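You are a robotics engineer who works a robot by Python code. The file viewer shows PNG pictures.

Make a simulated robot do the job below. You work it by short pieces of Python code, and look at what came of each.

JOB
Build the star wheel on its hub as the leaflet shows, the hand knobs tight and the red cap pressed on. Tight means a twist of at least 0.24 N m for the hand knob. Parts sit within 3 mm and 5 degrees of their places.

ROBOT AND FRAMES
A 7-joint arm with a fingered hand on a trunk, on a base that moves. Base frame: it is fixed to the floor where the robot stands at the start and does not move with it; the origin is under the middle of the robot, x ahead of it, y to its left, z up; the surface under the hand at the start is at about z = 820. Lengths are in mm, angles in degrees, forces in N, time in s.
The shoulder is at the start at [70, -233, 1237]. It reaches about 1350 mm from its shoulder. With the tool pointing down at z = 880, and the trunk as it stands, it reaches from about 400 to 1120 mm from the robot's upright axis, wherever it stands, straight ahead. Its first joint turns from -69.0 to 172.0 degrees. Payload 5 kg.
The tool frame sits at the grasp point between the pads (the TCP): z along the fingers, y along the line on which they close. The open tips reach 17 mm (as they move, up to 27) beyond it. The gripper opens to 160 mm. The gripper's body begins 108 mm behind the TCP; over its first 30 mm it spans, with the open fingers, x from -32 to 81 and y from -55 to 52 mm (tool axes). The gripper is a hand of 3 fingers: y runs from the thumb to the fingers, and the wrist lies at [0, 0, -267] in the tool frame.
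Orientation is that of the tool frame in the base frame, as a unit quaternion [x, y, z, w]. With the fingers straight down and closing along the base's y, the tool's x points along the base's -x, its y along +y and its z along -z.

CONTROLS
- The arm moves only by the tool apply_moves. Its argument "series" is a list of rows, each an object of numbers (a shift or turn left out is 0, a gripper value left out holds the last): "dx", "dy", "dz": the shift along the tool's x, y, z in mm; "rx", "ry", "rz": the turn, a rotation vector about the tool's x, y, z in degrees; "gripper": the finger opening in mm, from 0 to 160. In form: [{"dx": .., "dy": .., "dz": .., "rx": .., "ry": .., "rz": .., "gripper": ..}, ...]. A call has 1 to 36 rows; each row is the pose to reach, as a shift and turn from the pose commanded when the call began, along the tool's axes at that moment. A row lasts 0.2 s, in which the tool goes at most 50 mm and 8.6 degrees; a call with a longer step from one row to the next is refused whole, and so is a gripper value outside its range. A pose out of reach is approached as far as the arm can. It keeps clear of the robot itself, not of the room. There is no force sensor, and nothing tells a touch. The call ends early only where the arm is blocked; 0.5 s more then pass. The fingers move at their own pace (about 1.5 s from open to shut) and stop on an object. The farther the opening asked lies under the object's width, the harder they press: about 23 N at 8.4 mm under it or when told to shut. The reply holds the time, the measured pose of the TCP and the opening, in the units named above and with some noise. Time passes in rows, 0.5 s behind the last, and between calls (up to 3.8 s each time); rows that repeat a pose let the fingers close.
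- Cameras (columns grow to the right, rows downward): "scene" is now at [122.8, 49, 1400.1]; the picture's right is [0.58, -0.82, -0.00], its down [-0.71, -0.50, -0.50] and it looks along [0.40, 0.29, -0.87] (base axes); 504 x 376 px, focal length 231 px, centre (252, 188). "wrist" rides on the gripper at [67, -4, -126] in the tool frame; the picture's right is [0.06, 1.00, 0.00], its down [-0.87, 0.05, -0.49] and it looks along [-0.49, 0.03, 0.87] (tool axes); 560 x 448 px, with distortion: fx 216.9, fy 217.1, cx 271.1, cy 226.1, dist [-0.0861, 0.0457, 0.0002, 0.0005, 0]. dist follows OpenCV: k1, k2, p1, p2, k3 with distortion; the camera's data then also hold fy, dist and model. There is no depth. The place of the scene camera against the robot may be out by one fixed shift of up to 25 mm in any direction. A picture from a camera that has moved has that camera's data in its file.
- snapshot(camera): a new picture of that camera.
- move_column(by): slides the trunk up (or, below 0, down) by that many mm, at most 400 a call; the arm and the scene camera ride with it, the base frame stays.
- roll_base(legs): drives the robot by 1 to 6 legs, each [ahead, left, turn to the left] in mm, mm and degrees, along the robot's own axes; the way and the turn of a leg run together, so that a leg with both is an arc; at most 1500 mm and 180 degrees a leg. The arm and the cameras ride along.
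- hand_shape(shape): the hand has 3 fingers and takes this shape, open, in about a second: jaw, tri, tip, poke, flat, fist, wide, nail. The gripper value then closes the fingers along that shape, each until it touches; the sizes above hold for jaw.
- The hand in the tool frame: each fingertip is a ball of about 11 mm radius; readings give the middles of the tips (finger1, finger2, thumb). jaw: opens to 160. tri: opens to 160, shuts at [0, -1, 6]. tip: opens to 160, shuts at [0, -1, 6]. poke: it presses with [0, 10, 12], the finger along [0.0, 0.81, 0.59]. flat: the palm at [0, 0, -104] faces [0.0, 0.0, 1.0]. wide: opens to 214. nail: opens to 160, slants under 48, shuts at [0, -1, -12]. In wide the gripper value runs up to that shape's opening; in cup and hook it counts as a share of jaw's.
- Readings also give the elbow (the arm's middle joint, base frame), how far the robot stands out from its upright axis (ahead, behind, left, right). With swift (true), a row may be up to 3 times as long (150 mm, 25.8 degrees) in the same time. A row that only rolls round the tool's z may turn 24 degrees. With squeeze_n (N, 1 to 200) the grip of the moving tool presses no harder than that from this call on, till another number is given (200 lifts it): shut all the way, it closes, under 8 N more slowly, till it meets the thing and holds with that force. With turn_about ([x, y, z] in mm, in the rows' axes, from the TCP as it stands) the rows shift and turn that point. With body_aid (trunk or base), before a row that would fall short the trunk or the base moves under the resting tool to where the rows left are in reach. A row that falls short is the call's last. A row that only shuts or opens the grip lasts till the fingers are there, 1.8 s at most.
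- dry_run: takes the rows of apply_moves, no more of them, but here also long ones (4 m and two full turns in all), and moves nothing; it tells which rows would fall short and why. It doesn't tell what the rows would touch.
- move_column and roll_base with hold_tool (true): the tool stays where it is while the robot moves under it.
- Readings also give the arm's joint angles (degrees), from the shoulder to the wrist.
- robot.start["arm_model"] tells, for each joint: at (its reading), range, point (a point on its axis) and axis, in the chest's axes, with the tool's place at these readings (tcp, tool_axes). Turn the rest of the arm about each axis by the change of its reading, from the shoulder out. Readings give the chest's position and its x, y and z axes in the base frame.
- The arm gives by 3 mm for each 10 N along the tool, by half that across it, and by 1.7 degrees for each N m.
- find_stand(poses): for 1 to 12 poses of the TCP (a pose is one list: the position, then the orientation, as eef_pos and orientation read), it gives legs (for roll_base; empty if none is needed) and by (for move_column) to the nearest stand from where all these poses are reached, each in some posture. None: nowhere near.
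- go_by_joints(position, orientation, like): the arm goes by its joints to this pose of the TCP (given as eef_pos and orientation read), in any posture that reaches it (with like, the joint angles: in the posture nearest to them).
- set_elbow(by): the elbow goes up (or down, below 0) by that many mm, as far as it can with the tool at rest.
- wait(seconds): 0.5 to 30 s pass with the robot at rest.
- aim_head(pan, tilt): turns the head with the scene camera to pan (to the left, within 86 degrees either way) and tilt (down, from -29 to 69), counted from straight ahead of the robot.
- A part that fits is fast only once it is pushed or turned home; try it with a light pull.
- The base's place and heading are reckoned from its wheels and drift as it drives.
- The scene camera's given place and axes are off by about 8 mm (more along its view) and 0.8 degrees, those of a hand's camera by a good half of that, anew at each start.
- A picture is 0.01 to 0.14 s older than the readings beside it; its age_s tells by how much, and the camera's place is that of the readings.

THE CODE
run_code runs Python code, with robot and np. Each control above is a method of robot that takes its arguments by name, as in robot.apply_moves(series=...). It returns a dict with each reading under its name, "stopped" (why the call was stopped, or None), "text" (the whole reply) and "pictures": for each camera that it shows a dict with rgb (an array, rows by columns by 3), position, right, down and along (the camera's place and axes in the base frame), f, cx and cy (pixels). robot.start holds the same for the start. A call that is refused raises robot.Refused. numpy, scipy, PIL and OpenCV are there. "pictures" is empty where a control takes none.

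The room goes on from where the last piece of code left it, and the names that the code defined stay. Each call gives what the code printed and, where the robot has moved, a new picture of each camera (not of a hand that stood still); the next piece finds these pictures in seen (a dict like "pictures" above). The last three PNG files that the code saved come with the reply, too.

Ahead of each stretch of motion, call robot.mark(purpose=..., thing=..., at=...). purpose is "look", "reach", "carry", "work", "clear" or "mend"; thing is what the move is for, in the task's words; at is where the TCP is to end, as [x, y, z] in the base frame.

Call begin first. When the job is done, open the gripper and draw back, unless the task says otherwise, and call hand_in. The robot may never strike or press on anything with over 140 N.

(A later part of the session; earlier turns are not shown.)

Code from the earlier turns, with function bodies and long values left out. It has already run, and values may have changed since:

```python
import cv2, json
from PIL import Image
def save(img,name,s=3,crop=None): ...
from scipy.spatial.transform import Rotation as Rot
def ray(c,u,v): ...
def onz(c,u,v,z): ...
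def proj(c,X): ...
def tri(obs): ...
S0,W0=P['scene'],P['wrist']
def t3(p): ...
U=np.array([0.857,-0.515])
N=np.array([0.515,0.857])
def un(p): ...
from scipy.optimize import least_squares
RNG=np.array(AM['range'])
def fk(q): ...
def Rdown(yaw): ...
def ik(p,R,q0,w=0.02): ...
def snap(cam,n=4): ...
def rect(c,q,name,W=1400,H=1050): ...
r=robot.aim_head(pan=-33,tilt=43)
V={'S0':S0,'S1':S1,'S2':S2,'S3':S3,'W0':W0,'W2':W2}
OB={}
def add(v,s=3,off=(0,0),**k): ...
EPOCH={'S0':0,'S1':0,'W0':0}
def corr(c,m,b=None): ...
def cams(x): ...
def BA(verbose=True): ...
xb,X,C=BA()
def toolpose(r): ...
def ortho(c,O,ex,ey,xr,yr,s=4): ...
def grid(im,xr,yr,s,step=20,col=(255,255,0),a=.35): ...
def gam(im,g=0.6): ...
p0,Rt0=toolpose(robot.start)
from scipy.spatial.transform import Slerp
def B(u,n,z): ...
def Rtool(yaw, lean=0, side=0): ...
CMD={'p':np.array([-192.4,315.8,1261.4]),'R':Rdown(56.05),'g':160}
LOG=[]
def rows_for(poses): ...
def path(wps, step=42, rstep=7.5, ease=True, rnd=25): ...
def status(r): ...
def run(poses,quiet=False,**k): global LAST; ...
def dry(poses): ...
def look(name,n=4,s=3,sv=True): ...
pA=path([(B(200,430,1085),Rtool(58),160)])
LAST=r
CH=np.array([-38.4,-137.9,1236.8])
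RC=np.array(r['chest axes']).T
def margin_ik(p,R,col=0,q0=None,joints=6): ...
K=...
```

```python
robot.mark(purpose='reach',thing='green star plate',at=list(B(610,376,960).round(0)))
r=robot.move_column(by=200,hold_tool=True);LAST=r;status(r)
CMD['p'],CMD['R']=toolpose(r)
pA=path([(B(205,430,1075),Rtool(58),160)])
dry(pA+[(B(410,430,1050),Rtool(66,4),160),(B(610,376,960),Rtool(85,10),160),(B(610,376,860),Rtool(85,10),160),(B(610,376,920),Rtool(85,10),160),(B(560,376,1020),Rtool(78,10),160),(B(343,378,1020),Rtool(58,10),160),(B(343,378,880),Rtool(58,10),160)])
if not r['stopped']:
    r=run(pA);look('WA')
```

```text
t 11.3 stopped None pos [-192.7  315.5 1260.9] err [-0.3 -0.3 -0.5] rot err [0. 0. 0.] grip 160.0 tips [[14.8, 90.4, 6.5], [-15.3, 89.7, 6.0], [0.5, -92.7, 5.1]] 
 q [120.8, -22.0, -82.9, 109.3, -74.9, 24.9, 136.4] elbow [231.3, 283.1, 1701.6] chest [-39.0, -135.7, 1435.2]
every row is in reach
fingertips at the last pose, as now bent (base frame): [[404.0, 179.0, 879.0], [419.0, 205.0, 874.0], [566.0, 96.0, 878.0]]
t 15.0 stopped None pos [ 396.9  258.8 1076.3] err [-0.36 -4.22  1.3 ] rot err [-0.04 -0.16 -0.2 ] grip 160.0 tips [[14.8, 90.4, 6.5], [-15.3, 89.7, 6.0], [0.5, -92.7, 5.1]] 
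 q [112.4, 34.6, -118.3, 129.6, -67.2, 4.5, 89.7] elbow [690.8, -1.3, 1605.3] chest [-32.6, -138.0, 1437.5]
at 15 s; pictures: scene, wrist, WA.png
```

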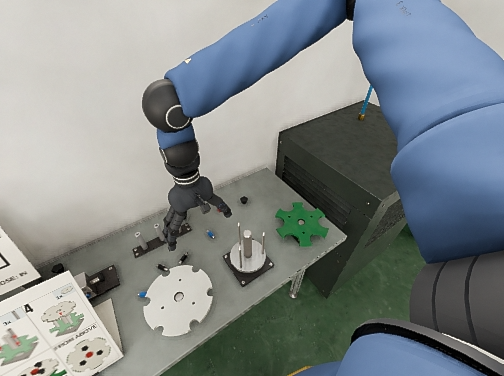

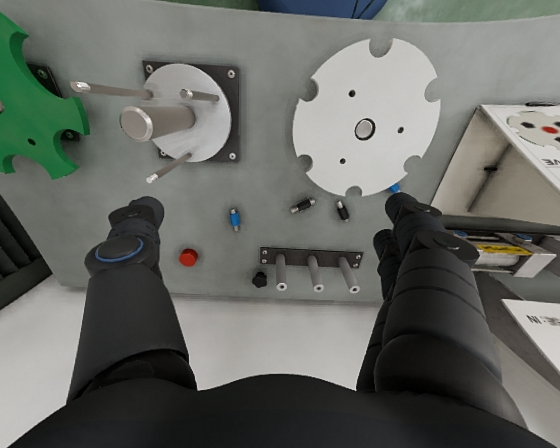

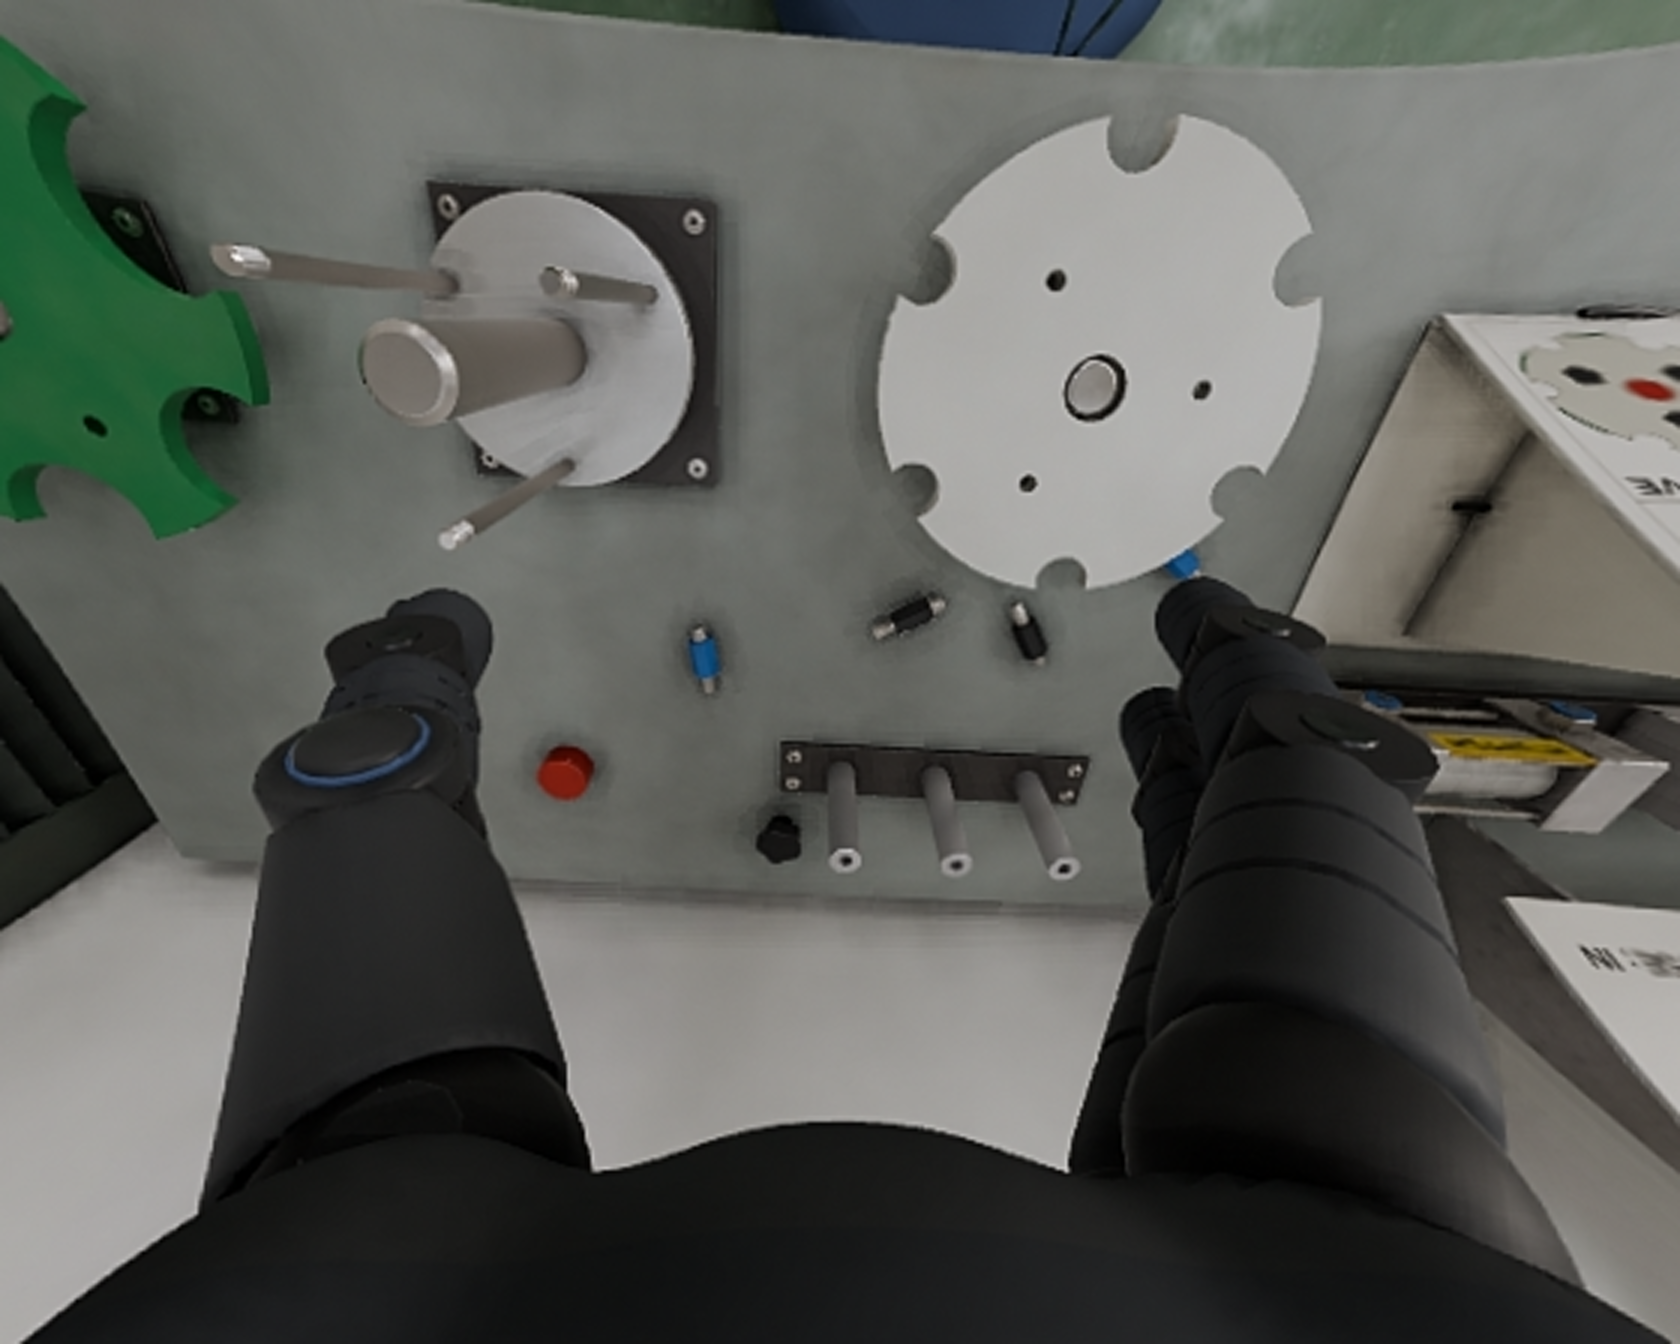

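```python
print(V['WA']['position'],seen['wrist']['position'],np.abs(seen['wrist']['rgb'].astype(float)-V['WA']['rgb']).mean())
def tool_from_cam(c):
    # nominal mount from the start picture
    Rc=np.array([c['right'],c['down'],c['along']]).T;u_,_,vt=np.linalg.svd(Rc);Rc=u_@vt
    R=Rc@MR.T;return np.array(c['position'])-R@MP,R
Rc0=np.array([W0['right'],W0['down'],W0['along']]).T
MR=Rt0.T@Rc0;MP=Rt0.T@(W0['position']-p0);print(MR,MP)
p_,R_=toolpose(LAST);c=V['WA'];print(R_.T@np.array([c['right'],c['down'],c['along']]).T,R_.T@(c['position']-p_))
print(tool_from_cam(seen['wrist']))
V['SA']=snap('scene',4)
CMD['p'],CMD['R']=tool_from_cam(seen['wrist'])
r=run(path([(B(375,425,1045),Rtool(62,3),160)]));look('WB')
```

```text
[ 364.3  202.4 1203.5] [ 364.3  202.4 1203.5] 12.924802030187076
[[ 0.06 -0.87 -0.49]
 [ 1.    0.05  0.03]
 [ 0.   -0.49  0.87]] [  67.55   -5.4  -126.27]
[[ 0.06 -0.87 -0.49]
 [ 1.    0.05  0.03]
 [-0.   -0.49  0.87]] [  65.     -2.82 -127.24]
(array([ 395.99,  262.34, 1077.25]), array([[-0.54, -0.84,  0.  ],
       [-0.84,  0.54,  0.  ],
       [-0.  , -0.  , -1.  ]]))
t 17.4 stopped None pos [ 543.1  171.1 1044.7] err [ 2.67 -0.06 -0.3 ] rot err [0.11 0.15 0.16] grip 160.0 tips [[14.8, 90.4, 6.5], [-15.3, 89.7, 6.0], [0.5, -92.7, 5.1]] 
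 q [114.0, 51.6, -126.3, 126.5, -69.1, 4.3, 64.3] elbow [735.9, -159.7, 1569.1] chest [-32.6, -140.2, 1437.5]
at 17 s; pictures: scene, wrist, WB.png
```

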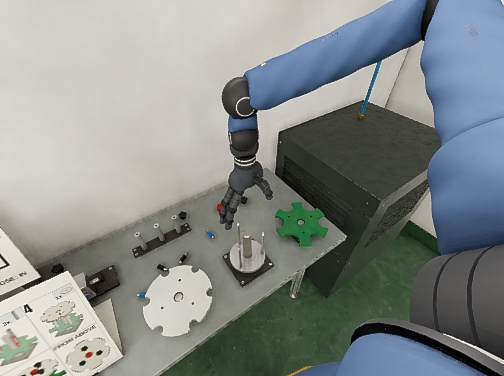

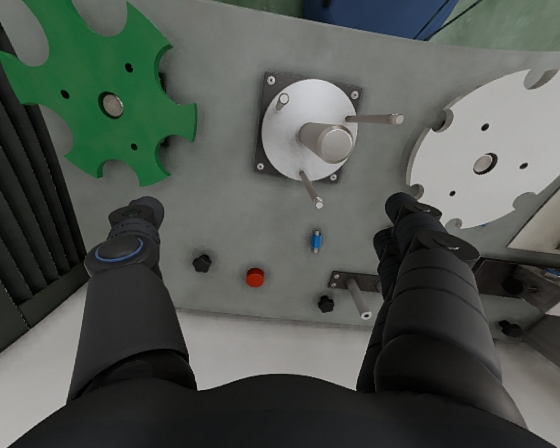

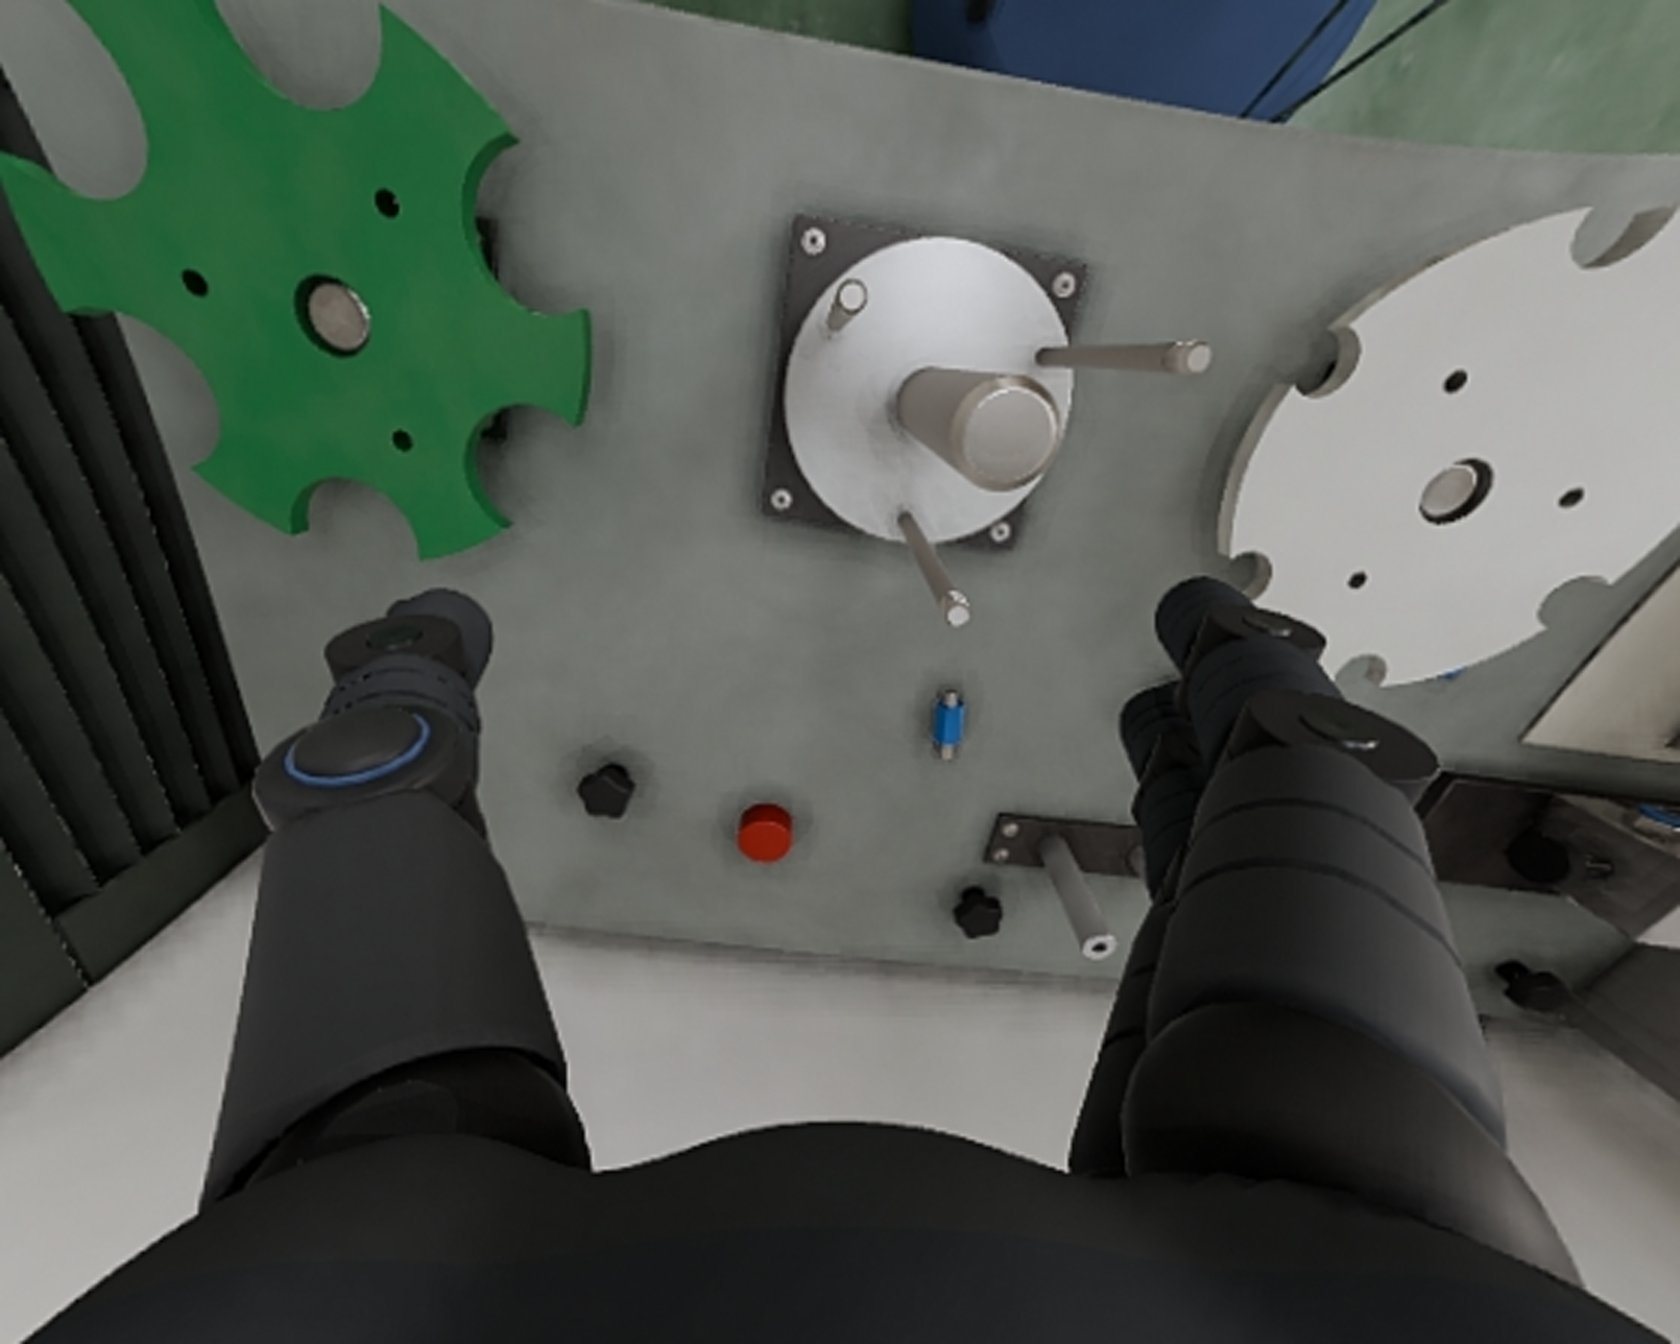

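```python
print(V['WB']['reply'].keys(),LAST['pictures'].keys())
p_,R_=toolpose(LAST)
for c in [V['WB'],seen['wrist']]+([LAST['pictures']['wrist']] if 'wrist' in LAST['pictures'] else []):
    print(c['position'],R_.T@(c['position']-p_),c.get('age_s'),c['rgb'].mean())
print({k:v for k,v in V['WB']['reply'].items() if k!='pictures'})
def crop(v,box,name,s=8,g=1):
    a=V[v]['rgb'][box[1]:box[3],box[0]:box[2]]
    a=cv2.resize(gam(a,g) if g!=1 else a,None,fx=s,fy=s,interpolation=cv2.INTER_CUBIC);Image.fromarray(a).save(name)
crop('WA',(60,50,250,195),'a.png');crop('WB',(245,60,415,220),'b.png')
```

```text
dict_keys(['stopped', 'text', 'taken', 'pictures']) dict_keys([])
[ 518.8  115.2 1175.3] [  67.46   -4.2  -127.29] 0.08 85.17995323129252
[ 518.8  115.2 1175.3] [  67.46   -4.2  -127.29] 0.08 82.98193027210884
{'stopped': None, 'text': 'taken', 'taken': ''}
at 17 s; pictures: a.png, b.png
```

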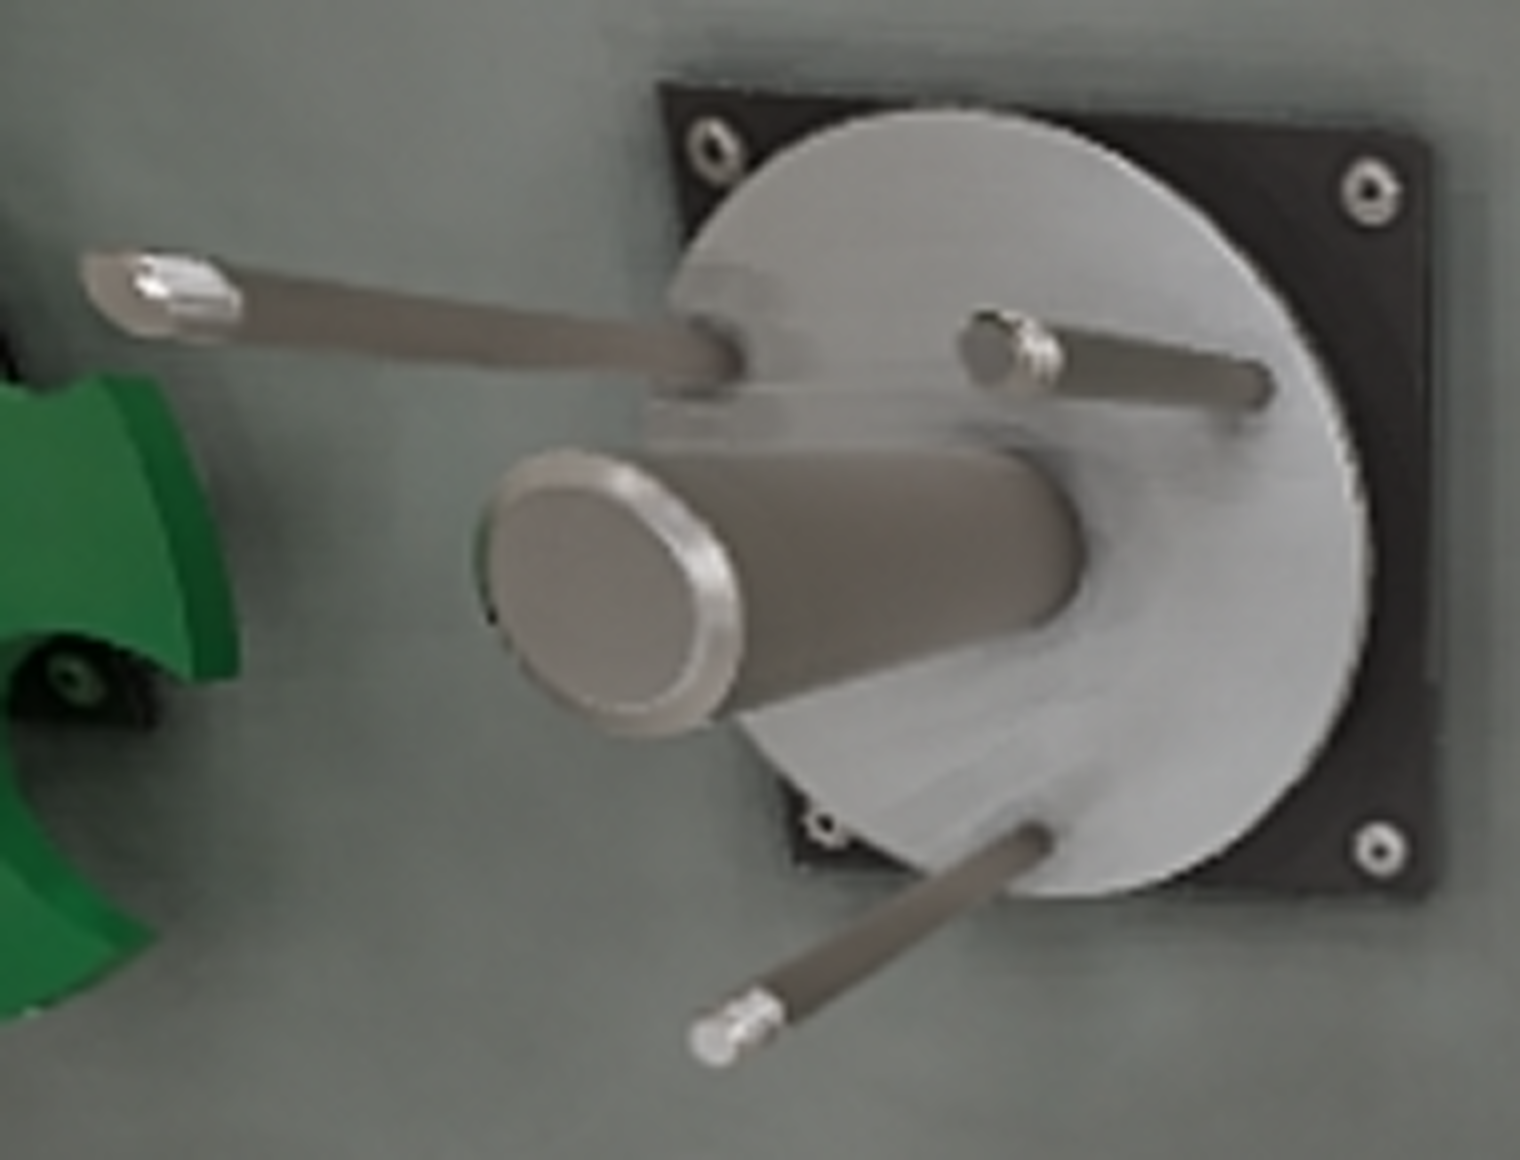

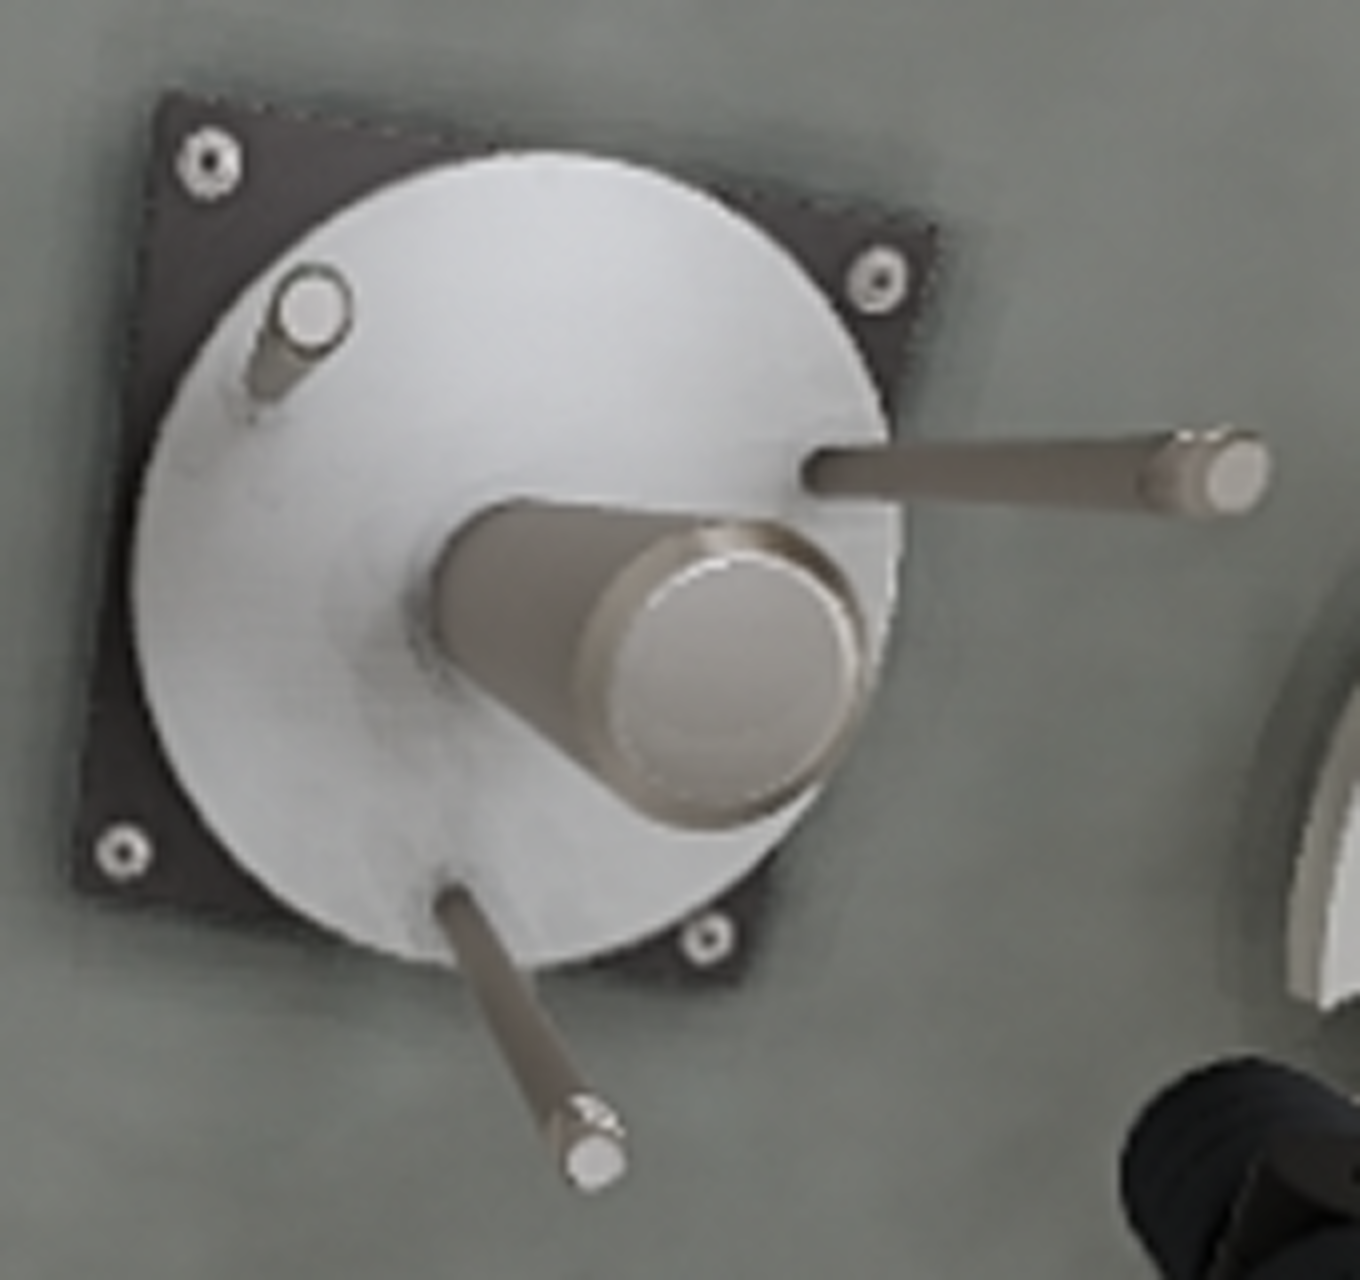

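```python
add('WA',8,(60,50),bs3=(714,150),bs2=(1371,191),bs1=(1380,850),bs4=(826,824),rC=(113,292),rB=(990,351),rA=(714,1043),sh=(594,597),fC=(718,353),fB=(1250,387),fA=(1033,843),gs1=(73,677))
add('WB',8,(245,60),bs3=(209,161),bs2=(878,281),bs1=(707,938),bs4=(124,851),rC=(312,310),rB=(1238,473),rA=(594,1163),sh=(729,679),fB=(825,471),fA=(455,903))
add('WA',wA=(1028,483),wB=(1056,280),wC=(1202,389),wc=(1094,387),cap=(562,779),k2=(778,843),sp3=(845,860),sp2=(956,864),sp1=(1064,867),rs4=(794,756),rs3=(792,783),rs2=(1076,771),rs1=(1067,796),gA=(95,426),lf=(1440,315))
add('WB',wA=(1357,580),wB=(1456,381),wC=(1572,497),wc=(1455,490),cap=(765,840),k1=(605,795),k2=(978,917),sp3=(1099,946),rs4=(1010,830),rs3=(1000,854),gA=(402,440),gB=(195,282),gC=(387,203),gc=(332,315),k3=(1535,993))
def blob(v,n,rad=4,dark=True):
    u,w=OB[(v,n)];im=V[v]['rgb'].astype(float).mean(2)
    for it in range(3):
        yy,xx=np.mgrid[int(round(w))-rad-2:int(round(w))+rad+3,int(round(u))-rad-2:int(round(u))+rad+3]
        a=im[yy,xx];d=np.hypot(xx-u,yy-w);bg=np.median(a[(d>rad)&(d<=rad+2)])
        q=(bg-a if dark else a-bg)*(d<=rad);q=np.clip((q/q.max()-.25)/.5,0,1)
        u,w=(q*xx).sum()/q.sum(),(q*yy).sum()/q.sum()
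    old=OB[(v,n)];OB[(v,n)]=(u,w);return np.round([u-old[0],w-old[1]],2)
for v in('WA','WB','W0'):
    for n in('wA','wB','wC','gA','gB','gC'):
        if (v,n) in OB: print(v,n,blob(v,n,6 if v!='W0' else 4))
SIG={}
EXTRA=[]  # callables X->residuals
PRI={}
def hubcon(X):
    r=[];c=(X['rA']+X['rB']+X['rC'])/3
    r+=list((c-X['sh'])[:2]/.2)+[(X['rA'][2]-X['rB'][2])/.1,(X['rA'][2]-X['rC'][2])/.1]
    for k in 'ABC': r+=list((X['r'+k]-X['f'+k])[:2]/.3)
    d=[np.linalg.norm(X[a]-X[b]) for a,b in(('rA','rB'),('rB','rC'),('rC','rA'),('gA','gB'),('gB','gC'),('gC','gA'),('wA','wB'),('wB','wC'),('wC','wA'))]
    r+=list((np.array(d)-np.mean(d))/.15)
    for g in(('gA','gB','gC'),('wA','wB','wC'),('bs1','bs2','bs3','bs4'),('rs1','rs2','rs3','rs4'),('sp1','sp2','sp3'),('fA','fB','fC'),('k1','k2','k3')):
        z=np.array([X[n][2] for n in g]);r+=list((z-z.mean())/.2)
    return np.array(r)
EXTRA=[hubcon]
from scipy.sparse import lil_matrix
ST={}
def BA(verbose=True,show=None):
    views=[v for v in V if any(a==v for a,b in OB)]
    names=sorted({n for v,n in OB if sum(1 for (a,b) in OB if b==n)>=2})
    idx={n:i for i,n in enumerate(names)};nv=len(views)
    X0=np.array([ST[n] if n in ST else tri([(V[v],*OB[(v,m)]) for v,m in OB if m==n])[0] for n in names])
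    byv={v:[(idx[n],OB[(vv,n)],SIG.get((v,n),(0.3 if v[0]=='W' else 0.5)*(2.5 if n in('cap','k1','k2','k3','wc','gc','lc','lb','lf','lcL') else 1))) for vv,n in OB if vv==v and n in idx] for v in views}
    byv={v:(np.array([i for i,_,_ in l]),np.array([p for _,p,_ in l]),np.array([s for _,_,s in l])[:,None]) for v,l in byv.items() if l}
    sig=np.r_[6,6,8,.6,.6,.6,3,3,4,.35,.35,.35,6,6,.6,10,10,10]
    sv=np.array([PRI.get(v,[.6,.6,.6,.1,.1,.1] if v[0]=='W' else [1.5,1.5,1.5,.2,.2,.2]) for v in views]).ravel()
    def getC(x):
        out={}
        for j,v in enumerate(views):
            c=V[v];b=x[12:15] if EPOCH.get(v,1)==0 else None;dv=x[18+6*j:24+6*j]
            if v[0]=='S':
                cc=dict(c);cc['position']=np.array(c['position'])+Rot.from_euler('z',0 if b is not None else 56,degrees=True).apply(x[15:18]);out[v]=corr(cc,x[:6]+dv,b)
            else: out[v]=corr(c,x[6:12]+dv,b)
        return out
    def f(x):
        C=getC(x);Xa=x[18+6*nv:].reshape(-1,3);r=[x[:18]/sig,x[18:18+6*nv]/sv]
        for v,(i,p,s) in byv.items():
            e=((proj(C[v],Xa[i])-p)/s).ravel();r.append(np.sign(e)*np.sqrt(2*4*(np.sqrt(1+e*e/4)-1)+1e-12))
        Xd={n:Xa[i] for n,i in idx.items()}
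        for g in EXTRA: r.append(g(Xd))
        return np.concatenate(r)
    x0=np.r_[ST.get('_g',np.zeros(18)),np.concatenate([ST.get('_'+v,np.zeros(6)) for v in views]),X0.ravel()]
    s=least_squares(f,x0,method='lm',max_nfev=6000)
    x=s.x;X={n:x[18+6*nv:].reshape(-1,3)[i] for n,i in idx.items()};C=getC(x)
    ST.update(X);ST['_g']=x[:18]
    for j,v in enumerate(views): ST['_'+v]=x[18+6*j:24+6*j]
    cov=np.linalg.inv(s.jac.T@s.jac);sd=np.sqrt(np.diag(cov))
    if verbose:
        print('cost',s.cost,'scene',x[:6],x[15:18],'wrist',x[6:12],'+-',sd[6:12],'base',x[12:15])
        for j,v in enumerate(views):
            if v[0]=='W': print(v,x[18+6*j:24+6*j])
        for n in names:
            if show is None or n in show: print(n,X[n],un(X[n]),'sd',sd[18+6*nv+3*idx[n]:][:3].round(1),{v:float(np.abs(proj(C[v],X[n])[0]-OB[(v,m)]).max().round(1)) for v,m in OB if m==n and v[0]=='W'})
    return x,X,C
import time;t=time.time()
xb,X,C=BA();print(time.time()-t)
def ang(a,c): return np.degrees(np.arctan2(a[1]-c[1],a[0]-c[0]))
for k in 'rgw':
    c=sum(X[k+j] for j in 'ABC')/3;print(k,c,[round(ang(X[k+j],c),1) for j in 'ABC'],np.linalg.norm(X[k+'A']-c))
```

```text
WA wA [-0.14  0.09]
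WA wB [-0.08  0.2 ]
WA wC [-0.05  0.36]
WA gA [-0.09 -0.12]
WB wA [0.   0.01]
WB wB [-0.3  0.1]
WB wC [-0.3  0.2]
WB gA [-0.07  0.09]
WB gB [-0.16  0.16]
WB gC [-0.32 -0.04]
W0 wA [-0.06 -0.08]
W0 wB [-0.18 -0.05]
W0 wC [ 0.03 -0.03]
cost 71.8887828522648 scene [-8.99  9.58  9.29 -0.56 -0.48 -0.29] [ 6.55  6.3  -2.1 ] wrist [-1.82 -0.56 -2.35 -0.44 -0.05 -0.25] +- [2.58 2.66 3.57 0.1  0.09 0.12] base [-5.51  5.89  0.55]
W0 [ 0.09  0.45 -0.08 -0.1   0.04  0.  ]
W2 [-0.07  0.06 -0.33 -0.01 -0.08  0.05]
WA [-0.37 -0.73 -0.49  0.06  0.02 -0.  ]
WB [ 0.27  0.2   0.85  0.01  0.02 -0.07]
apL [-166.73 1019.74 1195.69] [-668.05  788.05 1195.69] sd [ 8.4 37.8  9.5] {}
apR [ 193.36  816.23 1190.05] [-254.65  799.09 1190.05] sd [ 8.8 37.3 11.8] {}
bs1 [462.48 234.81 828.03] [275.42 439.41 828.03] sd [2.7 2.7 3.7] {'W0': 0.0, 'W2': 0.4, 'WA': 0.1, 'WB': 0.0}
bs2 [398.68 133.69 827.97] [272.81 319.89 827.97] sd [2.7 2.8 3.7] {'W0': 0.1, 'W2': 0.1, 'WA': 0.2, 'WB': 0.2}
bs3 [500.04  69.9  828.02] [392.54 317.43 828.02] sd [2.7 2.8 3.7] {'W2': 0.8, 'WA': 0.1, 'WB': 0.1}
bs4 [563.87 171.06 828.01] [395.14 436.99 828.01] sd [2.7 2.8 3.7] {'WA': 0.2, 'WB': 0.1}
cap [670.8  371.19 833.18] [383.72 663.57 833.18] sd [3.3 3.  4.3] {'W0': 0.5, 'W2': 1.3, 'WA': 0.5, 'WB': 0.3}
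cs [253.78 593.72 829.71] [-88.28 639.51 829.71] sd [2.8 3.2 4.4] {'W0': 0.1}
fA [509.04 196.75 870.02] [334.92 430.77 870.02] sd [2.6 2.7 3.7] {'WA': 0.2, 'WB': 0.5}
fB [428.23 154.28 869.96] [287.54 352.75 869.96] sd [2.6 2.7 3.7] {'WA': 0.3, 'WB': 0.3}
fC [505.36 105.28 869.94] [378.87 350.48 869.94] sd [2.7 2.8 3.7] {'WA': 0.4}
gA [706.29  66.69 868.28] [570.94 420.89 868.28] sd [2.8 2.8 3.8] {'WA': 0.1, 'WB': 0.1}
gB [743.18 -17.14 868.16] [645.74 368.05 868.16] sd [2.9 2.9 3.8] {'WB': 0.2}
gC [652.1   -7.2  868.25] [562.56 329.66 868.25] sd [2.8 2.9 3.8] {'WB': 0.1}
gc [699.36  14.07 869.35] [592.1  372.23 869.35] sd [4.8 3.5 7. ] {'WB': 0.0}
k1 [746.04 291.11 840.02] [489.43 633.69 840.02] sd [3.3 3.  4. ] {'W0': 0.4, 'W2': 0.4, 'WB': 0.2}
k2 [559.8  495.57 840.02] [224.53 713.   840.02] sd [2.9 3.1 4. ] {'W0': 0.1, 'WA': 0.2, 'WB': 0.2}
k3 [178.96 758.61 840.01] [-237.32  742.3   840.01] sd [3.1 3.6 4. ] {'W0': 0.8, 'WB': 0.5}
lb [178.4  516.46 818.94] [-113.09  534.48  818.94] sd [3.  3.8 6.2] {'W0': 0.3}
lc [ 156.93  482.74 1080.02] [-114.12  494.53 1080.02] sd [2.7 2.9 3.8] {'W0': 0.3, 'W2': 0.1}
lcL [-195.23  701.1  1081.19] [-528.38  500.3  1081.19] sd [3.1 7.4 5.8] {'W2': 0.5}
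lf [ 76.25 355.38 820.43] [-117.68  343.83  820.43] sd [2.8 3.  3.9] {'W0': 0.5, 'W2': 0.4, 'WA': 0.2}
rA [508.92 196.95 992.7 ] [334.72 430.88 992.7 ] sd [2.6 2.7 3.6] {'W0': 0.4, 'WA': 0.1, 'WB': 0.4}
rB [427.84 154.11 992.69] [287.29 352.41 992.69] sd [2.6 2.7 3.6] {'WA': 0.3, 'WB': 0.3}
rC [505.51 105.37 992.72] [378.95 350.64 992.72] sd [2.7 2.7 3.6] {'WA': 0.4, 'WB': 0.0}
rs1 [350.76 572.67 823.43] [  5.68 671.42 823.43] sd [2.7 2.9 3.7] {'W0': 0.3, 'WA': 0.1}
rs2 [337.78 552.05 823.45] [  5.17 647.06 823.45] sd [2.7 2.9 3.7] {'W0': 0.2, 'WA': 0.2}
rs3 [528.38 460.55 823.42] [215.64 666.81 823.42] sd [2.7 2.8 3.7] {'W0': 0.0, 'WA': 0.1, 'WB': 0.1}
rs4 [515.55 440.94 823.43] [214.74 643.4  823.43] sd [2.7 2.8 3.7] {'W0': 0.2, 'WA': 0.4, 'WB': 0.4}
sh [480.7  151.93 997.86] [333.72 377.76 997.86] sd [2.6 2.7 3.6] {'WA': 0.2, 'WB': 0.2}
sp1 [373.51 543.57 911.62] [ 40.16 658.2  911.62] sd [2.7 2.8 3.7] {'W0': 0.1, 'WA': 0.4}
sp2 [432.66 506.27 911.65] [110.06 656.69 911.65] sd [2.7 2.8 3.7] {'W0': 0.1, 'WA': 0.1}
sp3 [492.01 469.33 911.64] [179.95 655.6  911.64] sd [2.7 2.8 3.7] {'W0': 0.2, 'WA': 0.1, 'WB': 0.0}
wA [306.66 318.29 868.99] [ 98.89 430.71 868.99] sd [2.6 2.7 3.6] {'W0': 0.2, 'WA': 0.1, 'WB': 0.0}
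wB [263.36 237.55 868.96] [103.36 339.21 868.96] sd [2.7 2.8 3.6] {'W0': 0.1, 'W2': 0.2, 'WA': 0.2, 'WB': 0.1}
wC [215.06 315.41 869.02] [ 21.87 381.07 869.02] sd [2.7 2.8 3.6] {'W0': 0.1, 'WA': 0.1, 'WB': 0.1}
wc [261.42 289.87 868.45] [ 74.75 383.06 868.45] sd [2.8 2.8 3.9] {'W0': 0.3, 'WA': 0.2, 'WB': 0.1}
7.268441438674927
r [480.75 152.14 992.7 ] [np.float64(57.8), np.float64(177.9), np.float64(-62.1)] 52.920771813037454
g [700.52  14.12 868.23] [np.float64(83.7), np.float64(-36.2), np.float64(-156.2)] 52.889372509838324
w [261.69 290.42 868.99] [np.float64(31.8), np.float64(-88.2), np.float64(151.8)] 52.904871556561154
at 17 s; pictures: none, as the robot has not moved
```

```python
def toolcam(m=None,c=None):
    m=xb[6:12] if m is None else m
    d=dict(W0 if c is None else c);d.update(position=MPn,right=MRn[:,0],down=MRn[:,1],along=MRn[:,2]);return corr(d,m)
Ms=[];Ps=[]
for c,(p_,R_) in [(W0,toolpose(robot.start)),(V['WA'],V['WA']['tool']),(V['WB'],V['WB']['tool'])]:
    Ms.append(R_.T@np.array([c['right'],c['down'],c['along']]).T);Ps.append(R_.T@(c['position']-p_))
MRn=Rot.from_matrix(Ms).mean().as_matrix();MPn=np.array([67.,-4,-126.4]);print(np.round(MRn,4).tolist(),Ps)
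def draw(im,c,pts,s,off,col=(255,255,0),closed=True):
    uv=(proj(c,pts)-off+.5)*s-.5
    cv2.polylines(im,[np.round(uv*16).astype(np.int32)],closed,col,1,cv2.LINE_AA,4)
def ball(c,X,r):
    d=np.array(X,float)-c['position'];D=np.linalg.norm(d);d/=D;a=np.cross(d,[1,0.1,0]);a/=np.linalg.norm(a);b=np.cross(d,a)
    t=np.linspace(0,2*np.pi,60)[:,None];return X-d*r*r/D+r*np.sqrt(1-r*r/D/D)*(np.cos(t)*a+np.sin(t)*b)
def circ(X,r,R=np.eye(3),n=60):
    t=np.linspace(0,2*np.pi,n)[:,None];return np.array(X)+r*(np.cos(t)*R[:,0]+np.sin(t)*R[:,1])
def zoom(c,box,s,g=1):
    a=c['rgb'][box[1]:box[3],box[0]:box[2]];return cv2.resize(gam(a,g) if g!=1 else a,None,fx=s,fy=s,interpolation=cv2.INTER_CUBIC)
tc=toolcam();ims=[]
for box in[(90,180,190,280),(360,180,460,280)]:
    im=zoom(V['WA'],box,8,.55)
    for tp in LAST['fingertips']: draw(im,tc,ball(tc,np.array(tp),11),8,box[:2])
    ims.append(im)
Image.fromarray(np.hstack(ims)).save('a.png')
GC=sum(X['g'+j] for j in 'ABC')/3
Rg=Rtool(83.8)
a=grid(gam(ortho(C['WB'],GC,Rg[:,1],Rg[:,0],(-130,130),(-130,130),4),.7),(-130,130),(-130,130),4,10,a=.2);Image.fromarray(a).save('g0.png')
```

```text
[[0.0605, -0.8692, -0.4908], [0.9982, 0.0528, 0.0294], [0.0003, -0.4916, 0.8708]] [array([  67.55,   -5.4 , -126.27]), array([  65.  ,   -2.82, -127.24]), array([  67.46,   -4.2 , -127.29])]
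at 17 s; pictures: a.png, g0.png
```

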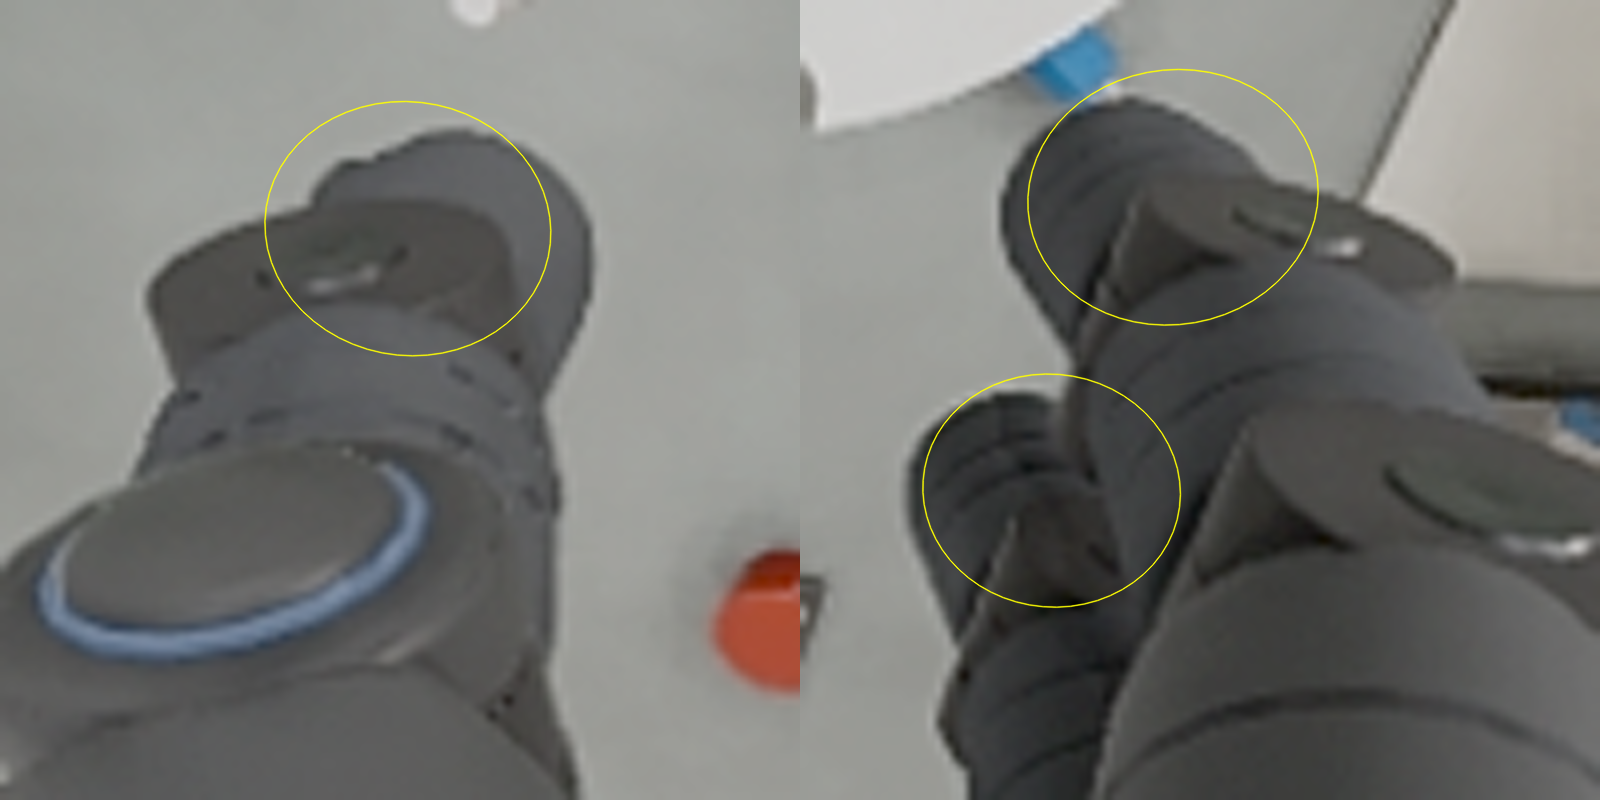

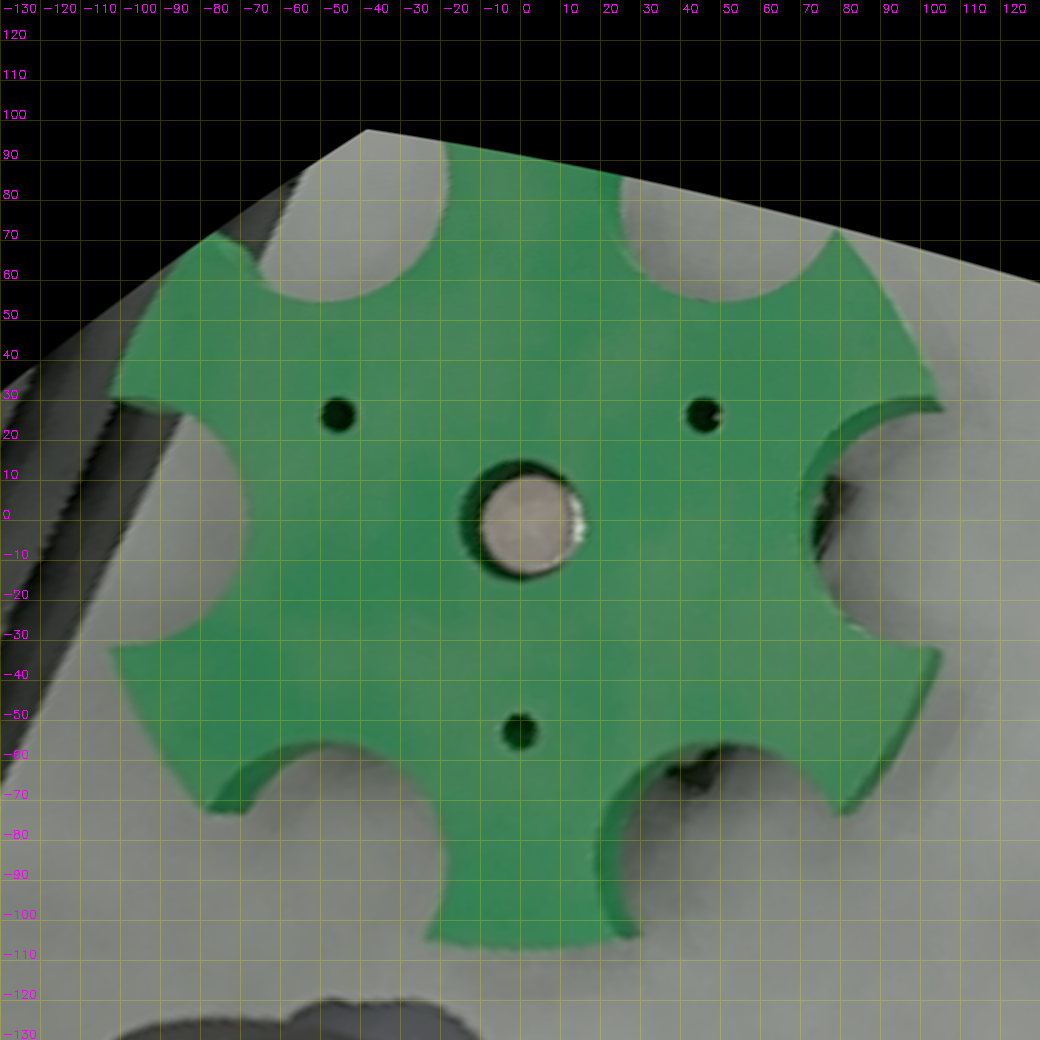

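```python
def sync():
    c=snap('wrist',1);Rc=np.array([c['right'],c['down'],c['along']]).T
    R=Rot.from_matrix(Rc@MRn.T).as_matrix();return np.array(c['position'])-R@MPn,R
p_,R_=sync();print(p_-CMD['p'],np.degrees(Rot.from_matrix(R_@CMD['R'].T).as_rotvec()))
CMD['p']=(p_+toolpose(LAST)[0])/2;CMD['R']=Rot.from_matrix([R_,toolpose(LAST)[1]]).mean().as_matrix()
Rg=Rtool(83.8,8)
def green_tcp(GC,Rg): return np.r_[GC[:2],GC[2]-4.5]+3.25*Rg[:,1]-Rg@[0.2,-1,5.5]
pg=green_tcp(GC,Rg);print(pg)
robot.mark(purpose='reach',thing='green star plate',at=list(pg.round(0)))
r=run(path([(B(500,390,1030),Rtool(74,6),160),(pg+[0,0,55],Rg,160)]));look('WC')
p_,R_=sync();print(p_-CMD['p'],np.degrees(Rot.from_matrix(R_@CMD['R'].T).as_rotvec()))
```

```text
[ 2.76 -0.44  0.66] [0.14 0.09 0.19]
[696.4   15.53 869.15]
t 19.5 stopped None pos [696.2  16.1 924.2] err [-0.2   0.57  0.05] rot err [-0.12 -0.08  0.28] grip 160.0 tips [[14.8, 90.4, 6.5], [-15.3, 89.7, 6.0], [0.5, -92.7, 5.1]] 
 q [108.5, 67.7, -134.9, 115.9, -69.8, -3.5, 16.6] elbow [747.1, -302.9, 1488.3] chest [-30.5, -141.0, 1438.1]
[-0.19  1.12 -0.3 ] [-0.07 -0.06  0.37]
at 20 s; pictures: scene, wrist, WC.png
```

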